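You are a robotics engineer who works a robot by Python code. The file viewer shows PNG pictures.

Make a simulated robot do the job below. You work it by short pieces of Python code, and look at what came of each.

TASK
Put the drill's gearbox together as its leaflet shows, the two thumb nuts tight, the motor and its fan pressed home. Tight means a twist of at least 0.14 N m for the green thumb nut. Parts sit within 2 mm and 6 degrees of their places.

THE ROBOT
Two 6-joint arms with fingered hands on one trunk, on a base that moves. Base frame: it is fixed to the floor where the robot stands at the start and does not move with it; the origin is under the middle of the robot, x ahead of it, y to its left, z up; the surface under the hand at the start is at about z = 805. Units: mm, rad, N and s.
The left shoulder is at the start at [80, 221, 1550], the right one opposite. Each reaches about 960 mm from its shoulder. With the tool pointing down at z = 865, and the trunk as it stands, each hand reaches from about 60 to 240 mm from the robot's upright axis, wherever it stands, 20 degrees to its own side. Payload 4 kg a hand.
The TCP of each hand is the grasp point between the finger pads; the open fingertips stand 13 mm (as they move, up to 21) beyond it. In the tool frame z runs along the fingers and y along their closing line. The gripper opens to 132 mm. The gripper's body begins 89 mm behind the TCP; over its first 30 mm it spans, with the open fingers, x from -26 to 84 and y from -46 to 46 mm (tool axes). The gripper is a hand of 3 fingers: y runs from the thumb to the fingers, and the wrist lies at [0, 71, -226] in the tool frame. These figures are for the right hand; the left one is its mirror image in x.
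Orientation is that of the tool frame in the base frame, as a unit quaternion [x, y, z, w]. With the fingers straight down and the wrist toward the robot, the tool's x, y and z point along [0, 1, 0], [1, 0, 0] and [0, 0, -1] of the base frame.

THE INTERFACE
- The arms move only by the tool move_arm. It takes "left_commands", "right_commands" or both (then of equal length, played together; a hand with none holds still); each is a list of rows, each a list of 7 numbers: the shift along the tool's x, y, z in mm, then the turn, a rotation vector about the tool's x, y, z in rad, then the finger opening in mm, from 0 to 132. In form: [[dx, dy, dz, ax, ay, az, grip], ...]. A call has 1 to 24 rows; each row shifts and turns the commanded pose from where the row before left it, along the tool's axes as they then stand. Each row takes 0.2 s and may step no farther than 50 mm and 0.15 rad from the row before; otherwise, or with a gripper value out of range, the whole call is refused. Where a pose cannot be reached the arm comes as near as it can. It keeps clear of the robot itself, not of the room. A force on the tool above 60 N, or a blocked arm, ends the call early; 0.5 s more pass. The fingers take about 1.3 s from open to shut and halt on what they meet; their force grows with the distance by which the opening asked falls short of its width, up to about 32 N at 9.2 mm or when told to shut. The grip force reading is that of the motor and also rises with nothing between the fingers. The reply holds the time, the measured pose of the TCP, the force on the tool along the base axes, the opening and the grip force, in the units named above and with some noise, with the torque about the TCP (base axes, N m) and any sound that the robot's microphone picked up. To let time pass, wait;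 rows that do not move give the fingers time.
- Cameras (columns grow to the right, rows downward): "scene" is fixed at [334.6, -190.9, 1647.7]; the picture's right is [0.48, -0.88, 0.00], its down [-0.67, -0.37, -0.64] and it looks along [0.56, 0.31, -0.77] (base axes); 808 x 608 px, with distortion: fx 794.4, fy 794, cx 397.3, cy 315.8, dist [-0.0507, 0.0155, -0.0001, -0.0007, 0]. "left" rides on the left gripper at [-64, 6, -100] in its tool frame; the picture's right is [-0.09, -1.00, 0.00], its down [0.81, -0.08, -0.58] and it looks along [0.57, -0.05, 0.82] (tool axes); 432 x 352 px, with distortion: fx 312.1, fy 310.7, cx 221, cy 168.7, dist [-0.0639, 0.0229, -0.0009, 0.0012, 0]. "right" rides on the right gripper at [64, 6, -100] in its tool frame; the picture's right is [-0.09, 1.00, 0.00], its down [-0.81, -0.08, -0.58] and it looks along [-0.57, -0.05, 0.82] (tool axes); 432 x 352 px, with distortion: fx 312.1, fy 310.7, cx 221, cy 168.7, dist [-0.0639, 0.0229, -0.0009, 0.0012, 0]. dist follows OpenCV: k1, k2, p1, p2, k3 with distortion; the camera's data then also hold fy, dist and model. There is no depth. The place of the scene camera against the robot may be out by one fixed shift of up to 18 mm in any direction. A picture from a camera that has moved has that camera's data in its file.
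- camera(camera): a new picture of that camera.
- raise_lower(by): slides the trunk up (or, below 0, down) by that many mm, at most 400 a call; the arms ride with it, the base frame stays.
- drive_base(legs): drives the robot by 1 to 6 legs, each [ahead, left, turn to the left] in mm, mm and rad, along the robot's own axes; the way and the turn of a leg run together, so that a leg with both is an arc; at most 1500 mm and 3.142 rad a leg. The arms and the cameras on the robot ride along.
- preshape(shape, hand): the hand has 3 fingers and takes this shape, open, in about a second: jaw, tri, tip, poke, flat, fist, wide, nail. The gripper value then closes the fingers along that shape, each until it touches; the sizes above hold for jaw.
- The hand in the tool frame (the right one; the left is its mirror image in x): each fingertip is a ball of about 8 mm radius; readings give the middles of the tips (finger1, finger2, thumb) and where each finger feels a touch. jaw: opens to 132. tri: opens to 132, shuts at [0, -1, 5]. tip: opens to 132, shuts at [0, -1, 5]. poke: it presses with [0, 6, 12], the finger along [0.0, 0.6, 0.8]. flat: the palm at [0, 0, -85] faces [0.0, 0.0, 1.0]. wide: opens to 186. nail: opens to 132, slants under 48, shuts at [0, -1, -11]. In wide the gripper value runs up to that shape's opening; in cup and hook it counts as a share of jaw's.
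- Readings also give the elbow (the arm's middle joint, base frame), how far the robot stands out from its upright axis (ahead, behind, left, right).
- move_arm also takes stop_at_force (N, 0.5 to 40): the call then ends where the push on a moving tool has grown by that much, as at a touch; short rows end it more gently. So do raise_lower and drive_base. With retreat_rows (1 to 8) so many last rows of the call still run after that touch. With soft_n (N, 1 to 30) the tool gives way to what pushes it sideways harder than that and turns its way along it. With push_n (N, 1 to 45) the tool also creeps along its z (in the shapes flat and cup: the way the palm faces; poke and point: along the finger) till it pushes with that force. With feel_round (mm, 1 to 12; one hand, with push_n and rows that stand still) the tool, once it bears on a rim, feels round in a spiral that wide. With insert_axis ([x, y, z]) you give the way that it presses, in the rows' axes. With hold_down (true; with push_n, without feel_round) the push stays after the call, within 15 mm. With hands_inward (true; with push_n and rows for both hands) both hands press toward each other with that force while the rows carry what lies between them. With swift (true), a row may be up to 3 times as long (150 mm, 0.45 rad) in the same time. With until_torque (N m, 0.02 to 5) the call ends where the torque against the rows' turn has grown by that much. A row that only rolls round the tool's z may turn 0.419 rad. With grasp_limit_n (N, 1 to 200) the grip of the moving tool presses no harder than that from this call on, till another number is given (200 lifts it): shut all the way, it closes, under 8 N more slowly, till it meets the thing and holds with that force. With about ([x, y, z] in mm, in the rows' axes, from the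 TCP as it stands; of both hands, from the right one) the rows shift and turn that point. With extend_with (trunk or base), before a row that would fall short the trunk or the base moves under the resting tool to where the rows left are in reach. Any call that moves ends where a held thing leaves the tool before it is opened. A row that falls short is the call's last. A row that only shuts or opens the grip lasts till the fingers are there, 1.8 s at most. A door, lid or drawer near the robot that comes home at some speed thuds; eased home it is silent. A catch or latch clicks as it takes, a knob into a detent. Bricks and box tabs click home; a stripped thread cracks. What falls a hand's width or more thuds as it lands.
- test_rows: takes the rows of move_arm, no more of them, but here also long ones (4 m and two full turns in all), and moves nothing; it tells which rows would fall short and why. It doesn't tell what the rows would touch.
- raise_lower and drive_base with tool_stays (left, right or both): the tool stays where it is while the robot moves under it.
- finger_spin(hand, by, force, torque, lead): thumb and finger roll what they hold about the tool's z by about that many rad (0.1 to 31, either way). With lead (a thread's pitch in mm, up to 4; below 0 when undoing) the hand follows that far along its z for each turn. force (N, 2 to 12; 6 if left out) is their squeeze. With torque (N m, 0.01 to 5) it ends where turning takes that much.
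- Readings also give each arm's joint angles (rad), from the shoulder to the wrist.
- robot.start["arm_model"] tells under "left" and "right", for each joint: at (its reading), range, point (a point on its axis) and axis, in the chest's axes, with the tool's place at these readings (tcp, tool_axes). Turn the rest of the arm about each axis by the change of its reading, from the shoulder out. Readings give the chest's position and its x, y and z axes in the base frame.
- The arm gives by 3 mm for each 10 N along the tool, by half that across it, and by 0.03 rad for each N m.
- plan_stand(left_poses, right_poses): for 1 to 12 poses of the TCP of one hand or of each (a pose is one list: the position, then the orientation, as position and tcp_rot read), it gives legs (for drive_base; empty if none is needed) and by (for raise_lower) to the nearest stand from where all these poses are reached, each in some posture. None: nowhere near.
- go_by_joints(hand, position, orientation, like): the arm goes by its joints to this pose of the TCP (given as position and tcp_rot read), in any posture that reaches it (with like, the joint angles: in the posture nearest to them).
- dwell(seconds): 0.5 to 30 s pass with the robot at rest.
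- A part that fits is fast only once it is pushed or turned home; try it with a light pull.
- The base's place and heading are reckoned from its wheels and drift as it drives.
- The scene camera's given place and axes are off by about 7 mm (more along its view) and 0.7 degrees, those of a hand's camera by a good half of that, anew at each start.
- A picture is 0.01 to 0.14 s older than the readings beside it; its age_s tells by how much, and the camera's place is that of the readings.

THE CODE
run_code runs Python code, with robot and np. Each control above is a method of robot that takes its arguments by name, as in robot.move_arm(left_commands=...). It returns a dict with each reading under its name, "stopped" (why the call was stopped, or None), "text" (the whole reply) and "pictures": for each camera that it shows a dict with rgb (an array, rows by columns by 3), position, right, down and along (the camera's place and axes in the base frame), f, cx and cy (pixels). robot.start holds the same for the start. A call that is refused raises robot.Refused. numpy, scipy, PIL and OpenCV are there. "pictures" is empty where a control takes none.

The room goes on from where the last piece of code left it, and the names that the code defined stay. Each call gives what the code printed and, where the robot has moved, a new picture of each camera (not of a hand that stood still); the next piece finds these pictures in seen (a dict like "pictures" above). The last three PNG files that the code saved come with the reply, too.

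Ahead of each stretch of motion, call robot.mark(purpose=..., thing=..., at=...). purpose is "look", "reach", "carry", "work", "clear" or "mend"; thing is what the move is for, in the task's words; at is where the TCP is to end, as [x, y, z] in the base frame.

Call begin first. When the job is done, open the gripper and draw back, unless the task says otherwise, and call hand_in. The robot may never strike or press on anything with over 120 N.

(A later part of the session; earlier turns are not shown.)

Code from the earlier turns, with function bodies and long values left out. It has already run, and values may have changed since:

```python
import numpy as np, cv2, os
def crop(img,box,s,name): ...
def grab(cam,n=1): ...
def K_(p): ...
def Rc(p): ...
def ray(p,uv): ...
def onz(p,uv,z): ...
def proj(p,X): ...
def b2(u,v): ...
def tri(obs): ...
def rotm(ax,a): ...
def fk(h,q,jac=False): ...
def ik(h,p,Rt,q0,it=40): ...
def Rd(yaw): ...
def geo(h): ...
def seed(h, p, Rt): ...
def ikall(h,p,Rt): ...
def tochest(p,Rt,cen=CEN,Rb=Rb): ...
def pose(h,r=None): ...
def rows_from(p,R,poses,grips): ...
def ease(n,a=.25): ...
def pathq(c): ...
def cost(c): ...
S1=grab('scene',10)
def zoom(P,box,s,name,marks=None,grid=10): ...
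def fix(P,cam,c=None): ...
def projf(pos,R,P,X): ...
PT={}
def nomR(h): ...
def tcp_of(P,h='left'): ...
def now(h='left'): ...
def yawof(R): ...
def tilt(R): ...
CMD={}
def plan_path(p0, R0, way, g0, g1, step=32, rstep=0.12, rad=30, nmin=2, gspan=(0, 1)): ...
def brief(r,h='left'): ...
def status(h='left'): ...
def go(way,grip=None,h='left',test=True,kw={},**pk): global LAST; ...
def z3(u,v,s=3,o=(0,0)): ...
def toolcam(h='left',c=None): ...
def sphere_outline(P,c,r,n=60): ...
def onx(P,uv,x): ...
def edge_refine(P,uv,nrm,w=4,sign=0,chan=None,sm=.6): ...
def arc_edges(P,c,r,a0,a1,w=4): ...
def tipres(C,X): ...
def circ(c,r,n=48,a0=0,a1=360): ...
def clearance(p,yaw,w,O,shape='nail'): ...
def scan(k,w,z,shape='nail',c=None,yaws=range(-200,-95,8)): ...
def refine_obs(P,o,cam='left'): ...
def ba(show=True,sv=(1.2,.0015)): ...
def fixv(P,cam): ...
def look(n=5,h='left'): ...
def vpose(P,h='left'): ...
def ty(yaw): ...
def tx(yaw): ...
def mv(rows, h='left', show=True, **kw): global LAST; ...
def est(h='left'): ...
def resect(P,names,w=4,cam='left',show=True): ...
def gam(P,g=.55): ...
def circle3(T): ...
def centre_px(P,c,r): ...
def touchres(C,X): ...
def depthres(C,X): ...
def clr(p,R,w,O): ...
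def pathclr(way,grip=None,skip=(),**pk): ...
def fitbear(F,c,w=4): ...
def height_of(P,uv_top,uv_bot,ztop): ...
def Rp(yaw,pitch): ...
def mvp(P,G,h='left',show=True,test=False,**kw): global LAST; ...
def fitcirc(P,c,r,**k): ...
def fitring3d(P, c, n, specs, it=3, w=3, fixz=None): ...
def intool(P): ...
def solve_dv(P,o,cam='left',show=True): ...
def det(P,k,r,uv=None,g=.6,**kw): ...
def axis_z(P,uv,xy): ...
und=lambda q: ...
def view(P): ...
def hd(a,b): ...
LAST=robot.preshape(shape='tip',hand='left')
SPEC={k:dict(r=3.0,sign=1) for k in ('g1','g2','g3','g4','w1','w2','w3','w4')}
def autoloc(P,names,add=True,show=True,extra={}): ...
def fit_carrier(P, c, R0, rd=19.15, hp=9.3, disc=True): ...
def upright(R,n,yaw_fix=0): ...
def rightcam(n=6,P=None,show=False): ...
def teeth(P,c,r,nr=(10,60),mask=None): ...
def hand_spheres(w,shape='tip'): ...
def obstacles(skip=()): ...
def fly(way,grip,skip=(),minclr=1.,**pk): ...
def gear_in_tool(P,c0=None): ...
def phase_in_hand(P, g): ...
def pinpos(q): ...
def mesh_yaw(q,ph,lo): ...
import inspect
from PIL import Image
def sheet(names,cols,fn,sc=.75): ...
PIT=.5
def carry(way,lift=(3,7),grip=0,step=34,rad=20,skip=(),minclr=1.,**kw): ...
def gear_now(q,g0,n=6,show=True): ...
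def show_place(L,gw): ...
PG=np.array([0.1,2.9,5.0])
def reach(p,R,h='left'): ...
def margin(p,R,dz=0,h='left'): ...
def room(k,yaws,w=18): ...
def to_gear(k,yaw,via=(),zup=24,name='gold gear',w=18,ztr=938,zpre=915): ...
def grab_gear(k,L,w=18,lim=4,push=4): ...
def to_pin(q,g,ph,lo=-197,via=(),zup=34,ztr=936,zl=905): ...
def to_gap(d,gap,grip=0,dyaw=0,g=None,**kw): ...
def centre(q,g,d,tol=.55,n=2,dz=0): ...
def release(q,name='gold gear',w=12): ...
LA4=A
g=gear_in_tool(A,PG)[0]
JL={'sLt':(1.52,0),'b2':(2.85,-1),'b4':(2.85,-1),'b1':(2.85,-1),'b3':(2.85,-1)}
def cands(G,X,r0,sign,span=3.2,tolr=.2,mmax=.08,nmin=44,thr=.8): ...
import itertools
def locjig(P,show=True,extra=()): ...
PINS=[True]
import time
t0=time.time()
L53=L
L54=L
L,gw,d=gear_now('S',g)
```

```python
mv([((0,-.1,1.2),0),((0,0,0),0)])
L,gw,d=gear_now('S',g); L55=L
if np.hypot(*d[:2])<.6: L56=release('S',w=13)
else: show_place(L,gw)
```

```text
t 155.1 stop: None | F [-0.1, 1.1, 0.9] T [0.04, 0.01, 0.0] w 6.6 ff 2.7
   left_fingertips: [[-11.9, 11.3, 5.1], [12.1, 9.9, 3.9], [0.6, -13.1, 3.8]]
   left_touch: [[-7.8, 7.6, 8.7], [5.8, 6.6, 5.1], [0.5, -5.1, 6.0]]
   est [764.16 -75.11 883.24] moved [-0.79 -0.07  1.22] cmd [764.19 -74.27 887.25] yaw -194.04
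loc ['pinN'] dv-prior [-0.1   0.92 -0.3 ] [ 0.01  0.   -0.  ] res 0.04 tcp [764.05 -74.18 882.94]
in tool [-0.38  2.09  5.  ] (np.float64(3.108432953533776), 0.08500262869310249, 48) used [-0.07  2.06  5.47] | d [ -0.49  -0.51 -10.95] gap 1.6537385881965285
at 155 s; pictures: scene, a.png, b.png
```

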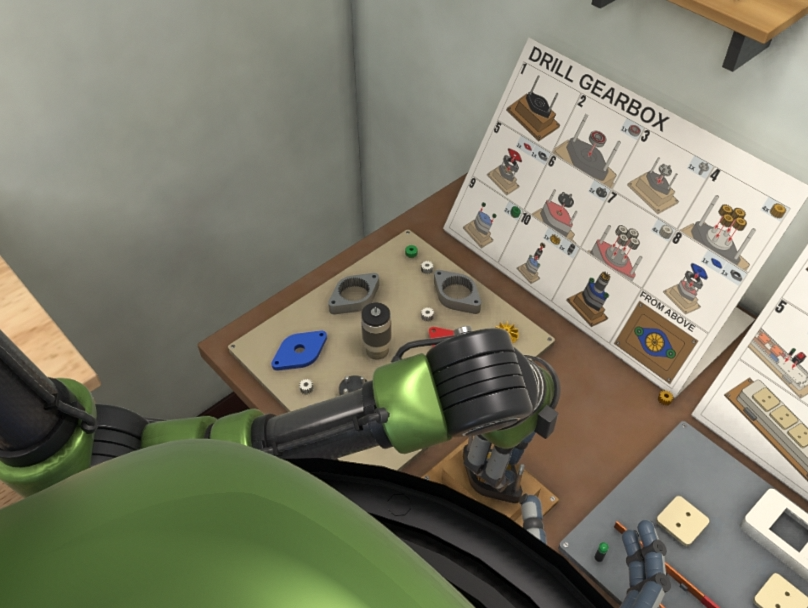

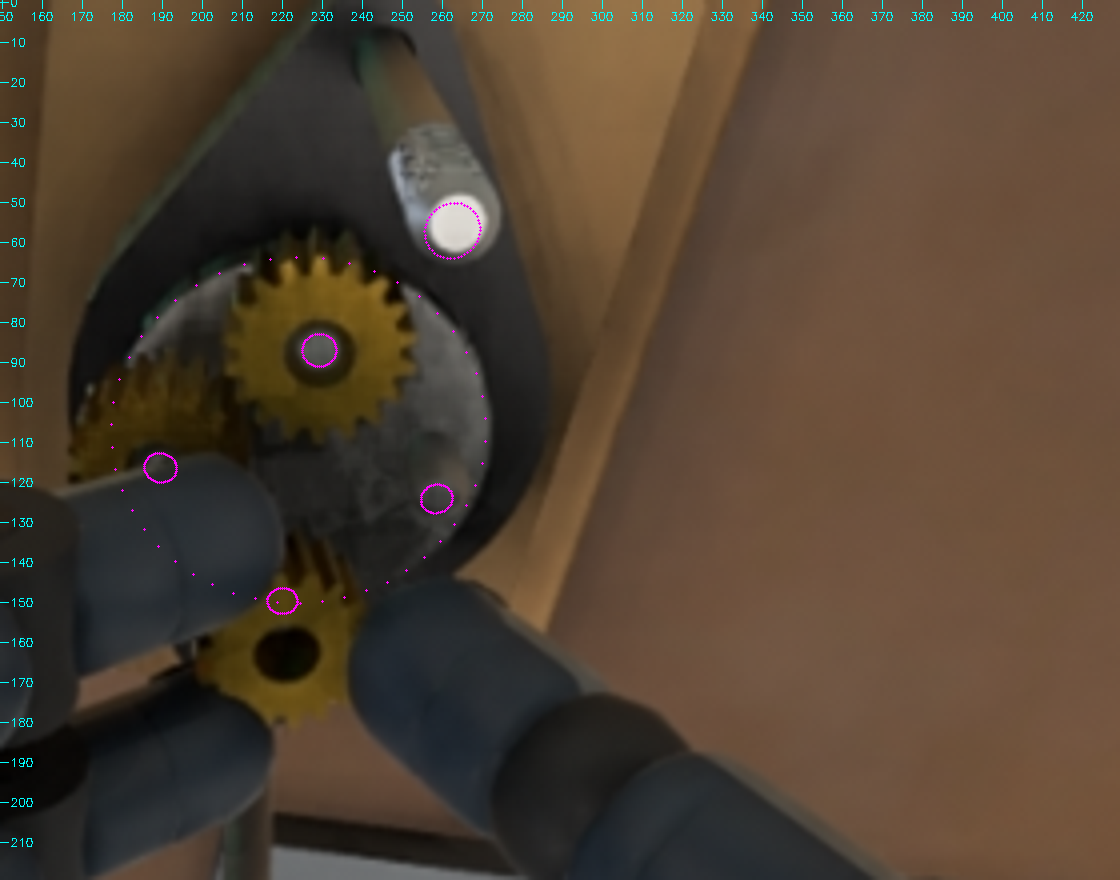

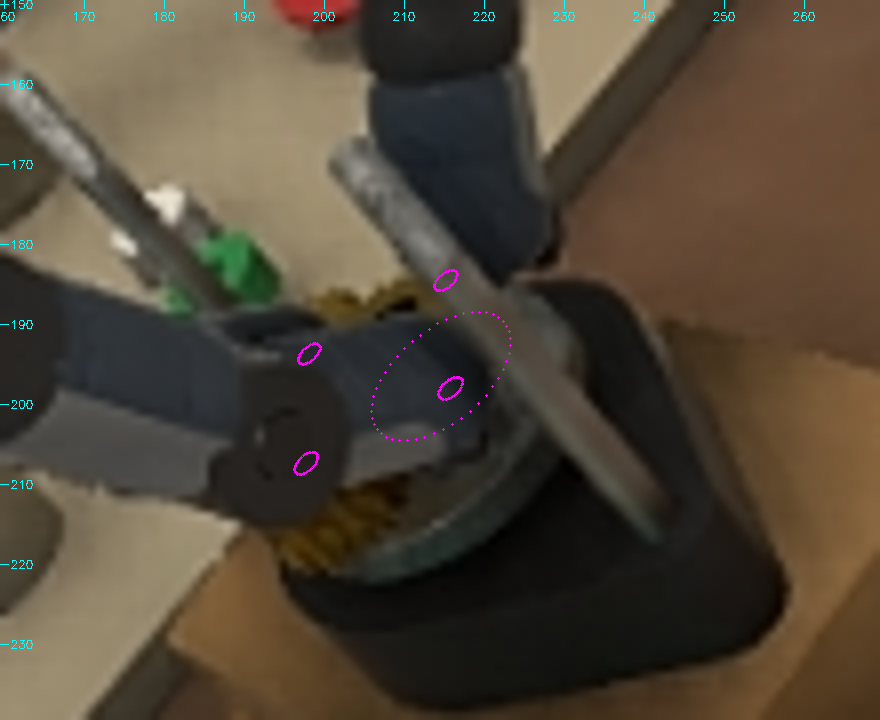

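```python
def side_tilt(P):
    g_=cv2.GaussianBlur(P['rgb'][...,0].astype(np.float32),(0,0),.6); gx=cv2.Scharr(g_,cv2.CV_32F,1,0); gy=cv2.Scharr(g_,cv2.CV_32F,0,1)
    m=np.zeros(g_.shape,bool); m[137:145,224:234]=True
    J=np.array([[np.sum(gx[m]**2),np.sum(gx[m]*gy[m])],[np.sum(gx[m]*gy[m]),np.sum(gy[m]**2)]]); w,v=np.linalg.eigh(J); t=v[:,0]
    s=t[0]/t[1]; return round(float(np.degrees(np.arctan(.52*(s-.045)))),1),round(float(w[0]/w[1]),2)
for n in ['LA2','L42','L44','L47','L49','LA4','L52','L53','L54','L55']: print(n,side_tilt(globals()[n]))
L=look(12)
ims=[zoom(gam(intool(P),.6),(190,120,255,190),7,None,grid=0) for P in (LA4,L53,L54,L)]
Image.fromarray(np.hstack(ims)).save('/tmp/a.png')
```

```text
LA2 (40.6, 0.52)
L42 (46.4, 0.85)
L44 (8.3, 0.16)
L47 (7.4, 0.3)
L49 (-0.9, 0.19)
LA4 (44.3, 0.44)
L52 (2.6, 0.04)
L53 (4.1, 0.16)
L54 (3.1, 0.08)
L55 (5.4, 0.28)
at 155 s; pictures: a.png
```

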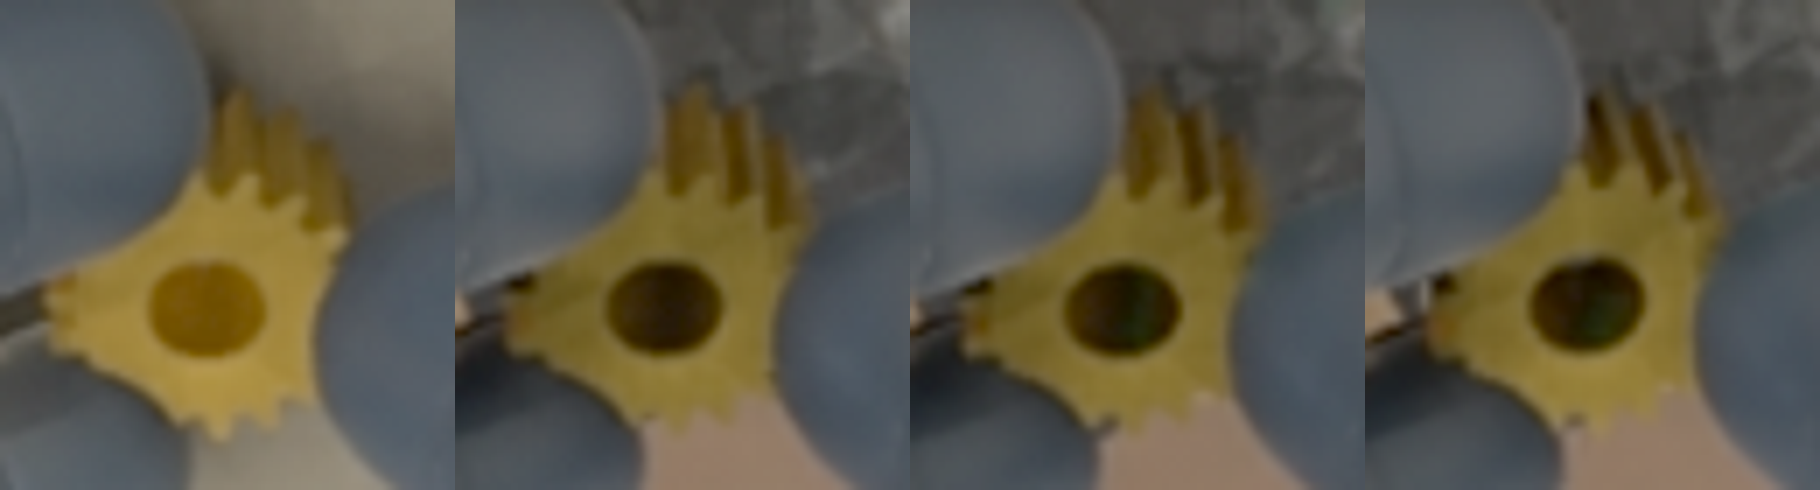

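```python
mv([((0.1,-.7,0),0),((0,0,0),0)])
L,gw,d=gear_now('S',g); L55b=L; print(side_tilt(L))
if np.hypot(d[0]+.5,d[1]-.1)<.9: L56=release('S',w=13)
else: show_place(L,gw)
```

```text
t 156.0 stop: None | F [0.2, 0.5, 0.2] T [0.0, -0.02, -0.04] w 8.4 ff 3.2
   left_fingertips: [[-12.0, 11.3, 5.6], [11.3, 9.5, 4.9], [0.3, -12.4, 2.6]]
   left_touch: [[-8.4, 7.9, 7.6], [6.0, 7.0, 6.6], [0.0, -4.9, 7.4]]
   est [765.02 -75.37 883.39] moved [ 0.86 -0.26  0.15] cmd [764.29 -74.97 887.25] yaw -193.94
loc ['pinN'] dv-prior [-0.69  0.59 -0.19] [ 0.01  0.01 -0.  ] res 0.04 tcp [764.32 -74.78 883.2 ]
in tool [-0.65  2.49  5.  ] (np.float64(3.1032493270359414), 0.11255709885606047, 48) used [-0.2   2.45  5.68] | d [ -0.43  -0.13 -11.  ] gap 1.7015931815062224
(11.2, 0.51)
t 157.1 stop: None | F [-0.1, -0.5, 0.2] T [-0.01, 0.0, 0.02] w 12.0 ff 0.1
   left_mean force: [0.2, -0.15, 0.55]
   left_fingertips: [[-11.1, 14.7, 4.6], [12.1, 12.0, 5.3], [-0.2, -14.1, 3.8]]
   est [764.91 -75.33 883.19] moved [-0.1   0.04 -0.19] cmd [764.29 -74.97 887.25] yaw -193.95
loc ['sLt', 'pinN'] dv-prior [-0.71 -0.14 -1.27] [ 0.05 -0.01 -0.  ] res 0.49 tcp [764.2  -75.47 881.92]
at 157 s; pictures: scene, left, a.png, b.png
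```

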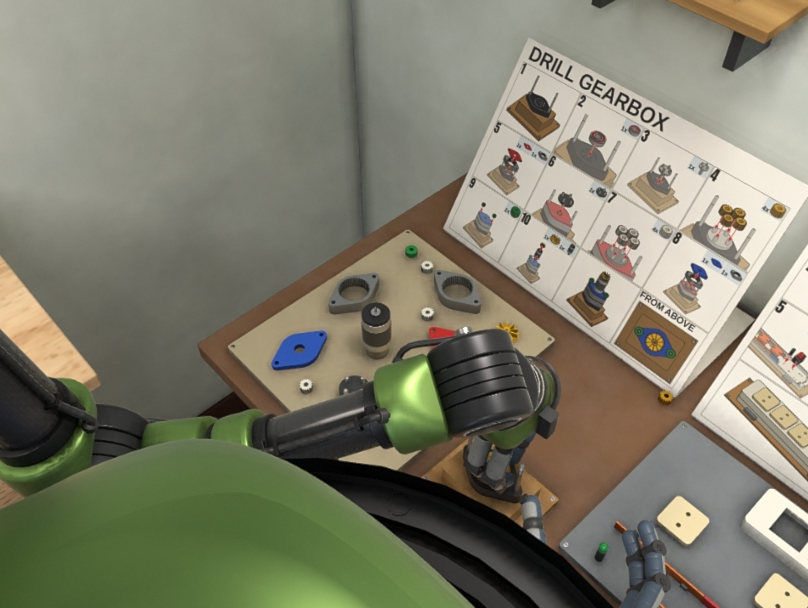

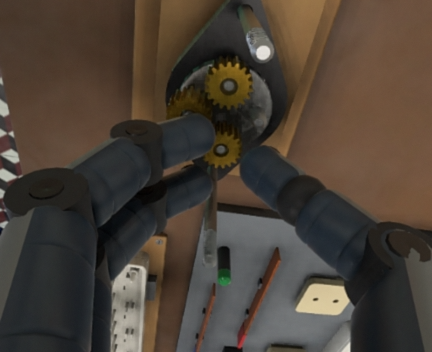

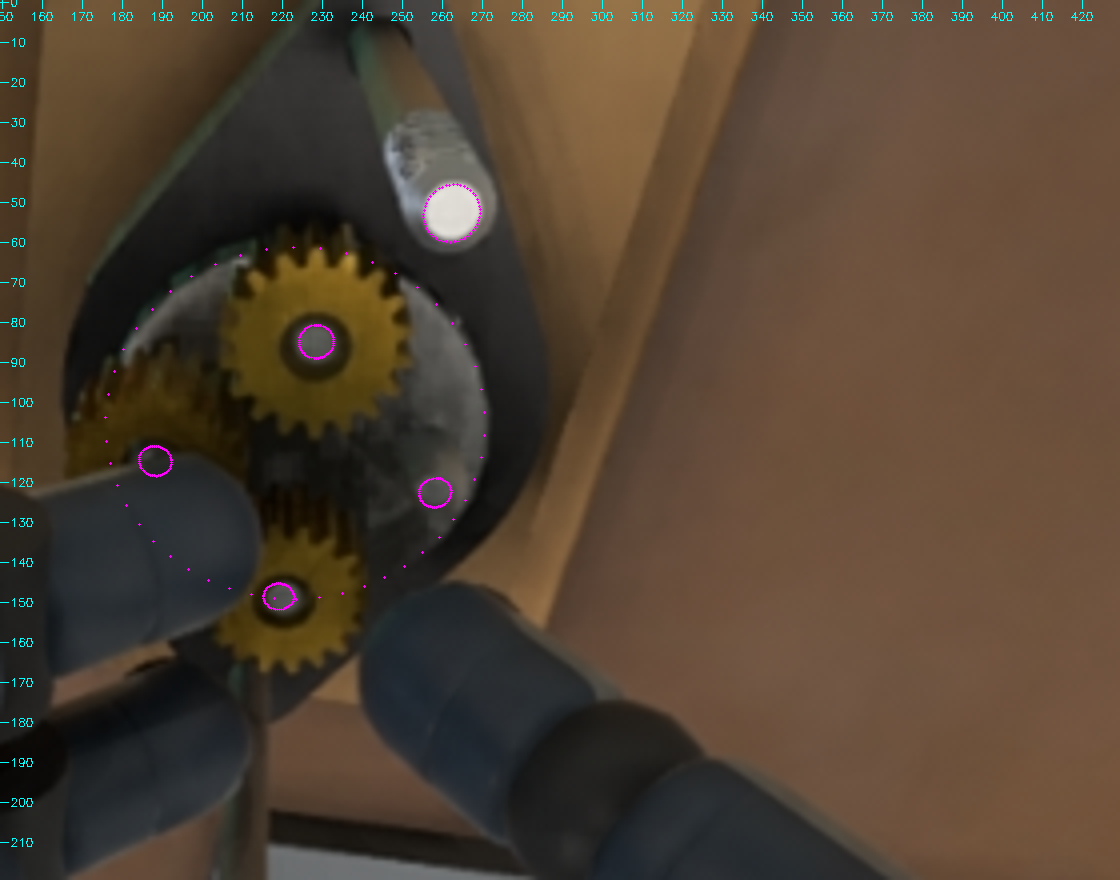

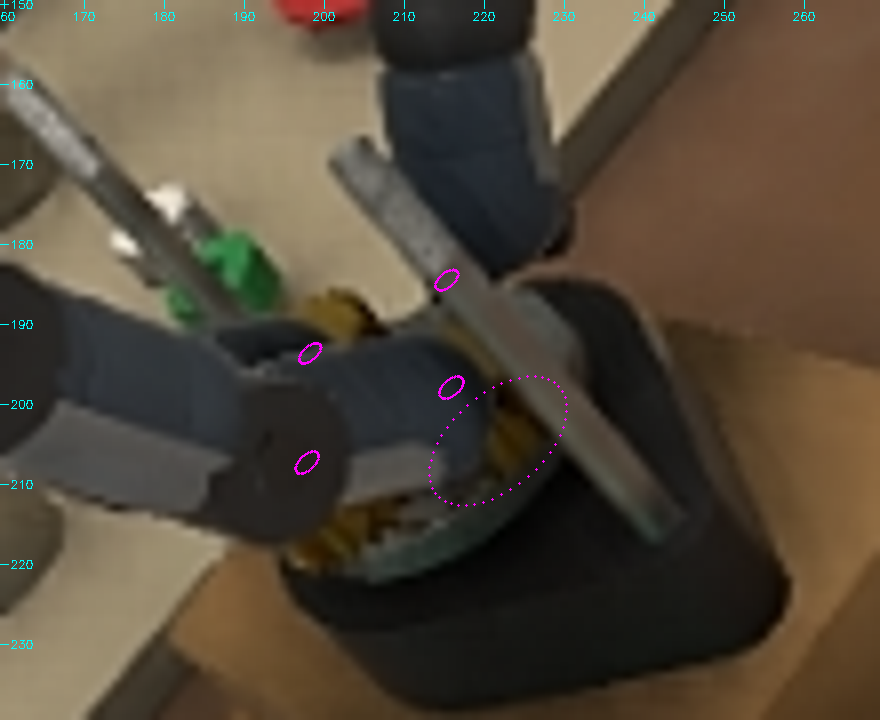

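```python
S=grab('scene',8); SF=fixv(S1,'scene'); SF['rgb']=S['rgb']
zoom(SF,(600,290,790,460),6,'/tmp/a.png',grid=10)
Q=rightcam(10); zoom(Q,(330,0,432,110),9,'/tmp/b.png',grid=10)
GX=np.array([988.8,-205.9,810.8])
for dz in (0,-60,-90,-120,-150):
    print(dz,[(y,margin(GX-Rp(y,PIT)@PG,Rp(y,PIT),dz)) for y in range(-210,-105,10)],'right',margin(*CMD['right'],dz,'right'))
```

```text
0 [(-210, None), (-200, None), (-190, None), (-180, None), (-170, None), (-160, None), (-150, None), (-140, None), (-130, None), (-120, None), (-110, None)] right 0.12
-60 [(-210, 0.19), (-200, 0.46), (-190, 0.37), (-180, None), (-170, None), (-160, None), (-150, None), (-140, None), (-130, None), (-120, None), (-110, None)] right 0.16
-90 [(-210, 0.15), (-200, 0.4), (-190, 0.59), (-180, 0.48), (-170, None), (-160, None), (-150, None), (-140, None), (-130, None), (-120, None), (-110, None)] right 0.19
-120 [(-210, 0.13), (-200, 0.36), (-190, 0.58), (-180, 0.64), (-170, 0.51), (-160, None), (-150, None), (-140, None), (-130, None), (-120, None), (-110, None)] right 0.22
-150 [(-210, 0.11), (-200, 0.33), (-190, 0.54), (-180, 0.74), (-170, 0.65), (-160, 0.5), (-150, None), (-140, None), (-130, None), (-120, None), (-110, None)] right 0.25
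at 157 s; pictures: a.png, b.png
```

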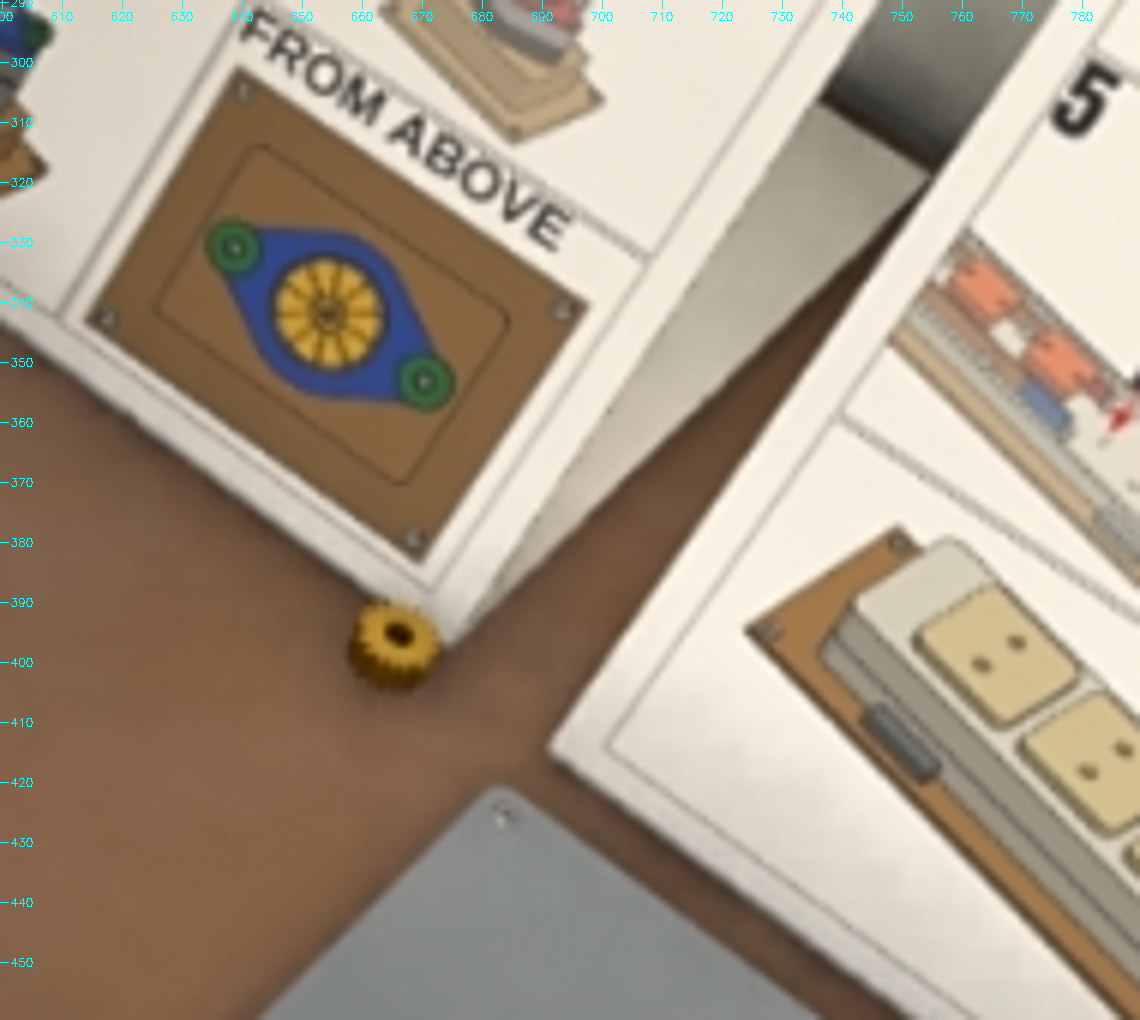

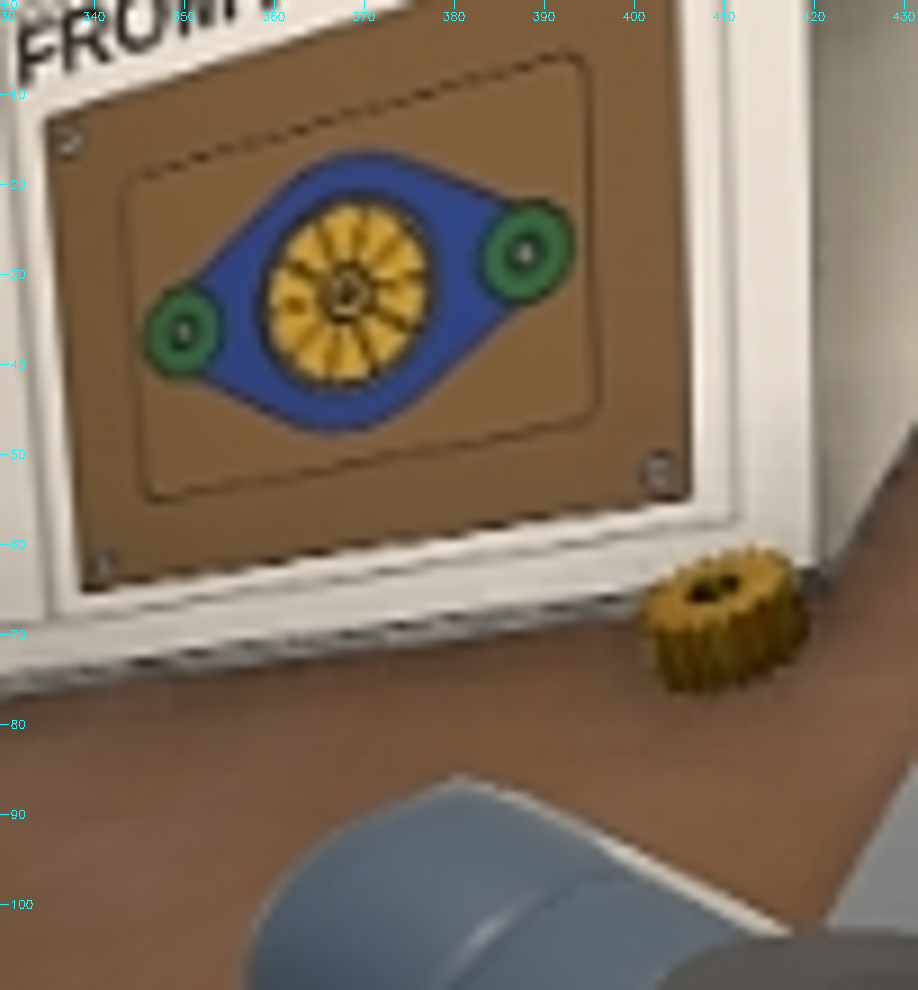

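```python
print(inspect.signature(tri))
pairs={'TL':((639.3,300.3),(334.5,12.6)),'BR':((669.3,383.3),(406.3,55)),'BL':((613.3,343),(338.6,65.2)),'nL':((638.5,330.7),(350,36.2)),'nR':((670.3,353.2),(387.9,27.5)),'fan':((654.2,341.7),(368.2,31.8)),'gear':((666.1,395.3),(408.7,64.8))}
def tri2(views):
    A=np.zeros((3,3)); b=np.zeros(3); ds=[]
    for P,u in views:
        d=ray(P,np.array([u],float))[0]; d=d/np.linalg.norm(d); M=np.eye(3)-np.outer(d,d); A+=M; b+=M@P['position']; ds.append((M,P['position']))
    X=np.linalg.solve(A,b); return X,max(np.linalg.norm(M@(X-p)) for M,p in ds)
X={}
for k,(a,b) in pairs.items(): X[k],e=tri2([(SF,a),(Q,b)]); print(k,X[k],round(e,2))
Pn=np.array([X[k] for k in X if k!='gear']); c=Pn.mean(0); n=np.linalg.svd(Pn-c)[2][2]; n*=np.sign(n[2]); print('normal',n,'lean',np.degrees(np.arcsin(n[2])),'heading',np.degrees(np.arctan2(n[1],n[0])))
def onplane(P,u,c,n):
    d=ray(P,np.array([u],float))[0]; return P['position']+d*((c-P['position'])@n)/(d@n)
for nm,u in (('BL',(444,229)),('TL',(529,39)),('TR',(800,183)),('BR',(674,397.5))): print(nm,onplane(SF,u,c,n))
print('gear top dist',(X['gear']-c)@n, onz(SF,np.array([[666.1,395.3]]),810.8),onz(Q,np.array([[408.7,64.8]]),810.8))
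LEAF=(c,n)
```

```text
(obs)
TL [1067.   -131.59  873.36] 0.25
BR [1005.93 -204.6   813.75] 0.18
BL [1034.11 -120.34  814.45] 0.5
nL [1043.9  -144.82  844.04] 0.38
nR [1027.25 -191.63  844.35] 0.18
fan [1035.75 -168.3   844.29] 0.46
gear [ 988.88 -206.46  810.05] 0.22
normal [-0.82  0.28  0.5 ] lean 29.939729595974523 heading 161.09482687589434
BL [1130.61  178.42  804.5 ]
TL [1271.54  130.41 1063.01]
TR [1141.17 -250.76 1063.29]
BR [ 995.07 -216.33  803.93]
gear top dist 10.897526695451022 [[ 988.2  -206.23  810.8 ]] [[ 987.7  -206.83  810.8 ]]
at 157 s; pictures: none, as the robot has not moved
```

```python
GX=np.array([988.4,-206.4,810.6]); PT['gx']=GX.copy(); SPEC['gx']=dict(r=3.0,sign=1)
def leafclr(p,R,w):
    S=hand_spheres(w); X=p+S[:,:3]@R.T; d=(X-LEAF[0])@LEAF[1]-S[:,3]; i=np.argmin(d); return round(float(d[i]),1),S[i,:3].round(0).tolist()
for pit in (8,10,12,14):
  for w in (8,12):
    R=Rp(-199,pit); th=np.array([0,-(w/2+8.5),3.8]); cen=GX+[0,0,10.2]+1.0*np.array([np.cos(np.radians(161)),np.sin(np.radians(161)),0]); p=cen-R@th
    fz=(p+R@np.array([12,w/2+8.3,5.0]))[2]-9
    print(pit,w,p,'leaf',leafclr(p,R,w),'finger over table',round(fz-801.3,1),'margin',margin(p,R),margin(p+[0,0,25],R))
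for dist in (35,45,55,65):
  for hd_ in (150,161):
    c=GX+dist*np.array([np.cos(np.radians(hd_)),np.sin(np.radians(hd_)),0]); R=Rp(-199,PIT); p=c-R@PG
    s=ikall('left',*tochest(p,R,np.array(LAST['chest position']),np.array(LAST['chest axes']).T))
    print(dist,hd_,c,leafclr(p,R,18),margin(p,R),[np.round(q,2) for q,m in s if q[5]<0])
print(geo('left'))
```

```text
8 8 [ 975.25 -201.87  822.82] leaf (8.1, [0.0, -12.0, 5.0]) finger over table 5.9 margin 0.57 0.58
8 12 [ 973.38 -201.23  822.55] leaf (8.1, [0.0, -14.0, 5.0]) finger over table 5.3 margin 0.59 0.58
10 8 [ 975.19 -201.85  822.37] leaf (8.1, [0.0, -12.0, 5.0]) finger over table 5.0 margin 0.62 0.61
10 12 [ 973.33 -201.21  822.02] leaf (8.1, [0.0, -14.0, 5.0]) finger over table 4.3 margin 0.64 0.61
12 8 [ 975.15 -201.84  821.92] leaf (8.0, [0.0, -12.0, 5.0]) finger over table 4.2 margin 0.66 0.64
12 12 [ 973.3 -201.2  821.5] leaf (8.0, [0.0, -14.0, 5.0]) finger over table 3.3 margin 0.67 0.64
14 8 [ 975.12 -201.83  821.46] leaf (8.0, [0.0, -12.0, 5.0]) finger over table 3.3 margin 0.69 0.67
14 12 [ 973.28 -201.19  820.98] leaf (8.0, [0.0, -14.0, 5.0]) finger over table 2.4 margin 0.7 0.67
35 150 [ 958.09 -188.9   810.6 ] (12.0, [0.0, -47.0, -45.0]) 0.51 [array([-0.49,  0.77,  0.  ,  0.55, -0.44, -0.72, -2.45]), array([-0.49,  1.1 ,  0.  , -0.13, -0.75, -0.42, -2.08])]
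35 161 [ 955.31 -195.01  810.6 ] (12.6, [0.0, -47.0, -45.0]) 0.48 [array([-0.5 ,  1.08,  0.  , -0.09, -0.73, -0.44, -2.1 ]), array([-0.5 ,  0.79,  0.  ,  0.51, -0.46, -0.71, -2.42])]
45 150 [ 949.43 -183.9   810.6 ] (20.6, [0.0, -47.0, -45.0]) 0.53 [array([-0.49,  0.71,  0.  ,  0.67, -0.42, -0.77, -2.48])]
45 161 [ 945.85 -191.75  810.6 ] (21.3, [0.0, -47.0, -45.0]) 0.55 [array([-0.5 ,  0.73,  0.  ,  0.63, -0.44, -0.76, -2.45]), array([-0.5 ,  1.13,  0.  , -0.21, -0.85, -0.4 , -1.97])]
55 150 [ 940.77 -178.9   810.6 ] (29.1, [0.0, -47.0, -45.0]) 0.51 [array([-0.5 ,  0.66,  0.  ,  0.76, -0.41, -0.81, -2.49])]
55 161 [ 936.4  -188.49  810.6 ] (29.9, [0.0, -47.0, -45.0]) 0.54 [array([-0.51,  0.68,  0.  ,  0.72, -0.42, -0.8 , -2.46])]
65 150 [ 932.11 -173.9   810.6 ] (37.6, [0.0, -47.0, -45.0]) 0.5 [array([-0.5 ,  0.62,  0.  ,  0.84, -0.4 , -0.84, -2.51])]
65 161 [ 926.94 -185.24  810.6 ] (38.6, [0.0, -47.0, -45.0]) 0.53 [array([-0.52,  0.64,  0.  ,  0.8 , -0.42, -0.84, -2.47])]
(np.float64(376.85851456481646), np.float64(344.0862973150776))
at 157 s; pictures: none, as the robot has not moved
```

```python
W_=10; Rg=Rp(-199,10); TH=np.array([0,-(W_/2+8.5),3.8])
def thumb_on(G0): return G0+[0,0,10.2]+1.0*np.array([np.cos(np.radians(161)),np.sin(np.radians(161)),0])-Rg@TH
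pT=thumb_on(GX); p0,R0_=CMD['left']
way=[(np.r_[p0[:2],942],R0_),(np.r_[p0[:2]+[50,-15],942],Rp(-195,2)),(pT+[-25,10,70],Rg),(pT+[-2,1,24],Rg)]
P,gs=plan_path(p0,R0_,way,13,W_,step=32,rad=22); print([leafclr(p,R,12)[0] for p,R in P]); print([margin(p,R) for p,R in P])
robot.mark(purpose='mend',thing='dropped gold gear',at=[float(x) for x in pT])
fly(way,W_,step=32,rad=22,gspan=(.2,.6),kw=dict(grasp_limit_n=200))
L=look(8); L57=L; F=fixv(L,'left')
zoom(F,(0,0,432,352),2.5,'/tmp/a.png',marks=[proj(F,circ(GX,3.0)),proj(F,circ(GX,9))],grid=0)
```

```text
[247.5, 256.4, 261.7, 238.2, 210.9, 183.5, 155.1, 126.2, 97.4, 68.0, 44.8, 29.7, 21.2]
[0.51, 0.49, 0.45, 0.42, 0.41, 0.41, 0.42, 0.44, 0.46, 0.49, 0.53, 0.58, 0.61]
rows 13 min clearance (4.4, 'stud')
t 160.2 stop: None | F [0.2, 0.0, -0.7] T [0.02, -0.04, 0.0] w 10.5 ff 0.2
   left_fingertips: [[-11.7, 13.1, 4.6], [12.1, 13.3, 5.1], [-0.2, -14.1, 3.8]]
tcp [ 972.97 -199.23  841.41] yaw -199.06 tilt [ 9.37 -3.04] | cmd [ 972.26 -200.53  846.2 ] -199.00
at 160 s; pictures: scene, left, a.png
```

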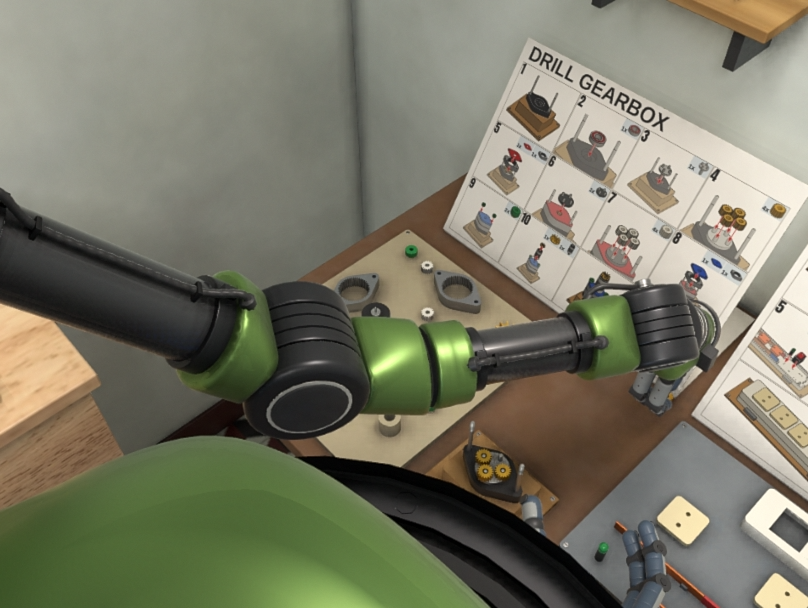

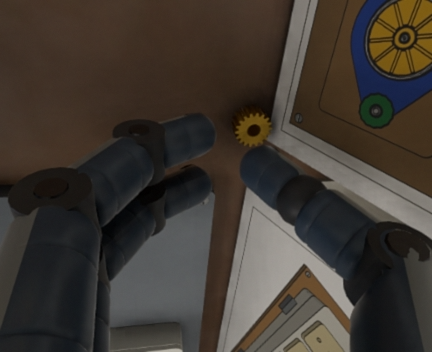

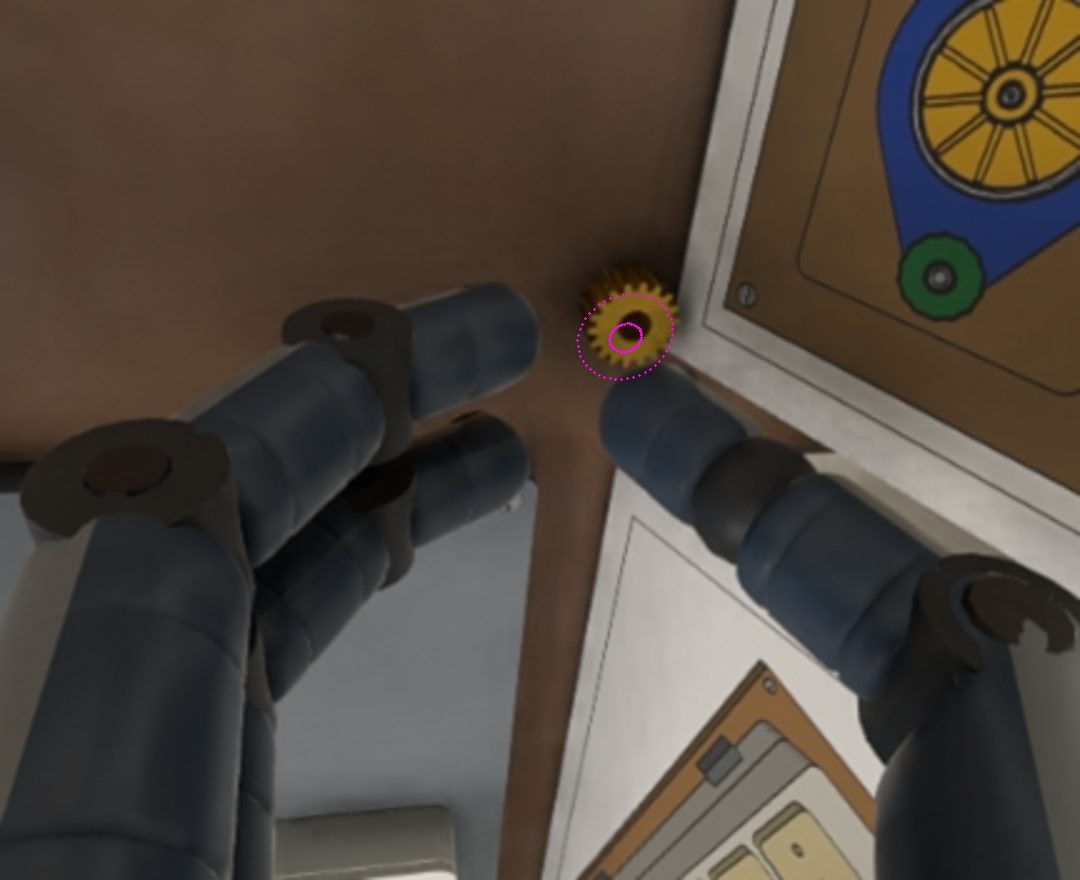

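```python
G=gam(F,.6); c0=onz(F,np.array([[254,130]]),810.7)[0]
c,r,m,e=fitcirc(G,c0,3.05,w=3,sign=1,thr=1.5,it=3); print(c,r,m,len(e)); GXh=c
p,R=vpose(L57); print('tcp',p,'rd',L57['rd'],'thumb',p+R@TH)
Q=rightcam(10); print('right cam says gear at',onz(Q,np.array([[408.7,64.8]]),810.7))
zoom(Q,(330,0,432,110),9,'/tmp/b.png',marks=[proj(Q,p+R@TH),proj(Q,p+R@np.array([12,13.3,5])),proj(Q,circ(c,3.05))],grid=10)
print(tri2([(F,proj(F,c)),(Q,(408.7,64.8))]),tri2([(F,proj(F,c)),(SF,(666.1,395.3))]))
print(teeth(G,c,8.2))
```

```text
[ 990.45 -204.45  810.7 ] 3.0494962685918288 0.005348649443299491 48
tcp [ 972.89 -199.52  841.81] rd [ 972.8 -199.8  842.2] thumb [ 986.08 -204.06  840.38]
right cam says gear at [[ 988.12 -207.03  810.7 ]]
(array([ 991.01, -206.24,  808.69]), np.float64(0.5050360159472163)) (array([ 990.9 , -206.38,  807.46]), np.float64(0.0834274727936719))
(18, 8.72, 20.0)
at 160 s; pictures: b.png
```

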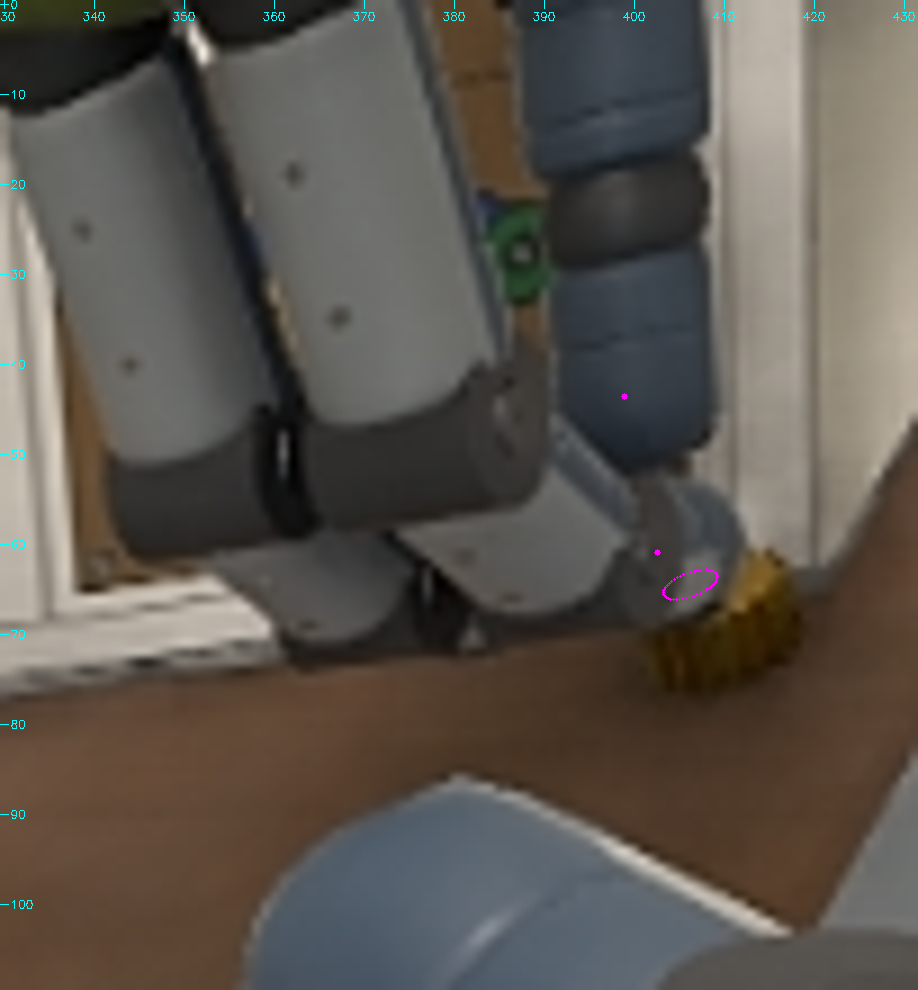

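```python
GXh=np.array([990.6,-204.9,810.3]); d=thumb_on(GXh)-p; print(d); dz=d[2]+2
mv([((d[0]*.6,d[1]*.6,dz*.3),W_),((d[0]*.4,d[1]*.4,dz*.42),W_),((0,0,dz*.22),W_),((0,0,dz*.06),W_)])
assert LAST['left_contact_force'][2]<5
mv([((0,0,-.5),W_),((0,0,0),W_),((0,0,0),W_)],push_n=2.5)
L=look(8); L58=L; F=fixv(L,'left'); p,R=vpose(L); print('thumb',p+R@TH)
zoom(gam(F,.7),(170,100,320,220),7,'/tmp/a.png',marks=[proj(F,circ(GXh,3.0)),proj(F,circ(GXh,9))],grid=10)
Q=rightcam(10); zoom(gam(Q,.7),(360,20,432,100),11,'/tmp/b.png',grid=10)
```

```text
[  3.57  -0.52 -19.91]
t 161.6 stop: None | F [-0.7, 0.5, 0.2] T [0.02, -0.04, 0.02] w 10.5 ff 0.0
   left_fingertips: [[-11.7, 13.1, 4.6], [12.1, 13.3, 5.1], [-0.2, -14.1, 3.8]]
   est [ 975.91 -201.71  822.9 ] moved [  3.02  -2.19 -18.9 ] cmd [ 975.83 -201.05  828.29] yaw -199.08
t 162.6 stop: None | F [0.5, 0.9, 2.7] T [-0.05, -0.07, 0.01] w 10.5 ff 0.0
   left_mean force: [-0.15, 0.27, 1.6]
   left_fingertips: [[-11.7, 13.1, 4.6], [12.1, 13.3, 5.1], [-0.2, -14.1, 3.8]]
   left_touch: [-, -, [0.5, -15.0, 13.4]]
   est [ 976.73 -202.26  822.22] moved [ 0.82 -0.55 -0.68] cmd [ 976.73 -202.26  822.22] yaw -199.01
thumb [ 989.93 -206.8   820.87]
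at 163 s; pictures: scene, left, a.png, b.png
```

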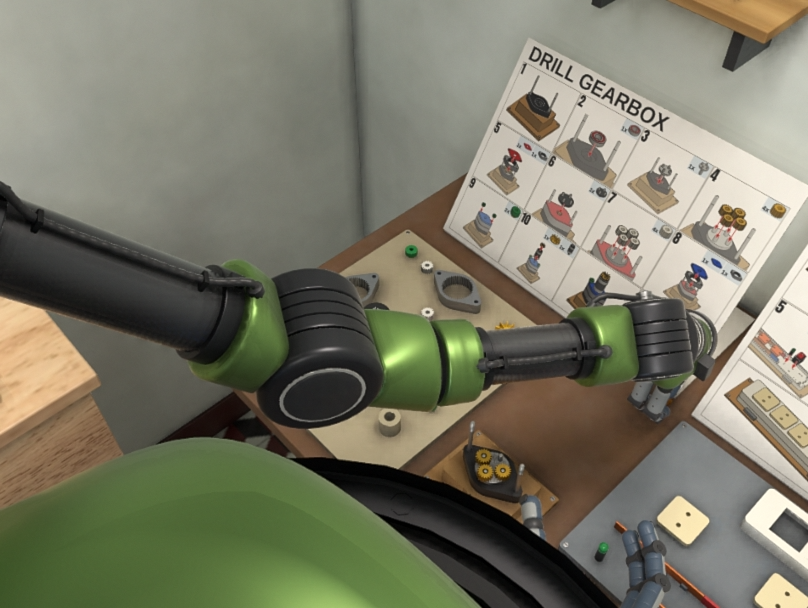

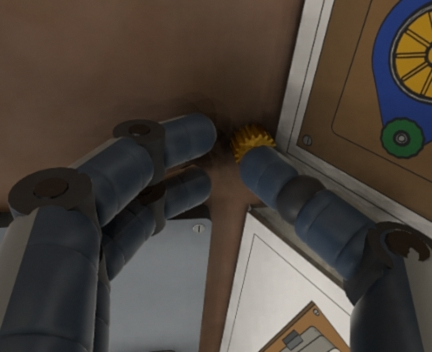

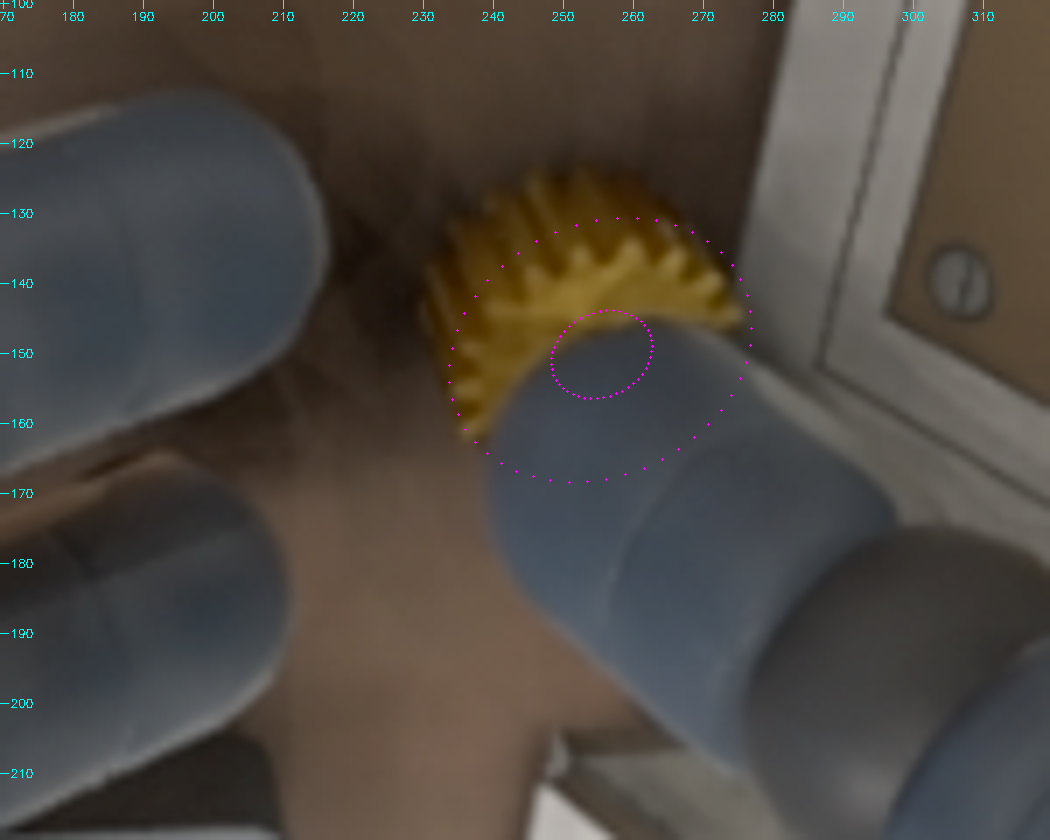

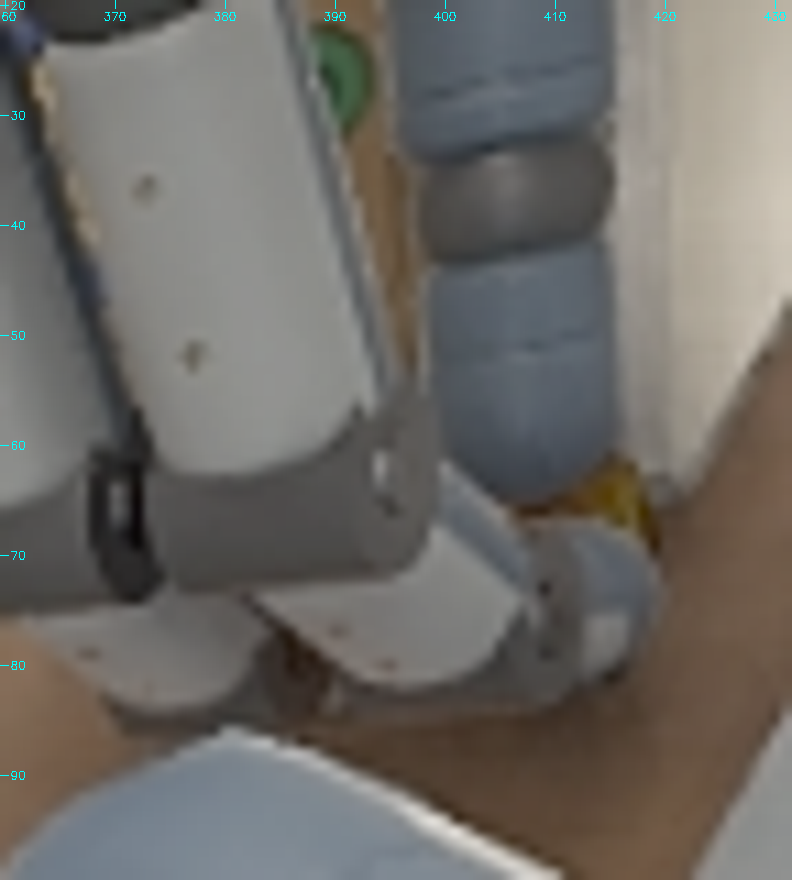

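```python
u=np.array([np.cos(np.radians(156)),np.sin(np.radians(156)),0])
mv([(tuple(u*2),W_),(tuple(u*4),W_)],push_n=2.5)
L=look(8); L59=L; F=fixv(L,'left'); p,R=vpose(L); print('thumb',p+R@TH)
zoom(gam(F,.7),(170,100,320,220),7,'/tmp/a.png',marks=[proj(F,circ(GXh,3.0)),proj(F,circ(GXh,9))],grid=10)
```

```text
t 163.7 stop: None | F [0.9, -0.7, 2.6] T [-0.07, -0.03, -0.03] w 10.6 ff 0.0
   left_fingertips: [[-11.7, 13.1, 4.6], [12.1, 13.3, 5.1], [0.5, -16.1, 5.3]]
   left_touch: [-, -, [1.0, -17.1, 14.2]]
   est [ 971.74 -199.55  821.3 ] moved [-4.99  2.71 -0.92] cmd [ 971.74 -199.55  821.3 ] yaw -198.98
thumb [ 984.94 -204.08  819.96]
at 164 s; pictures: scene, left, a.png
```

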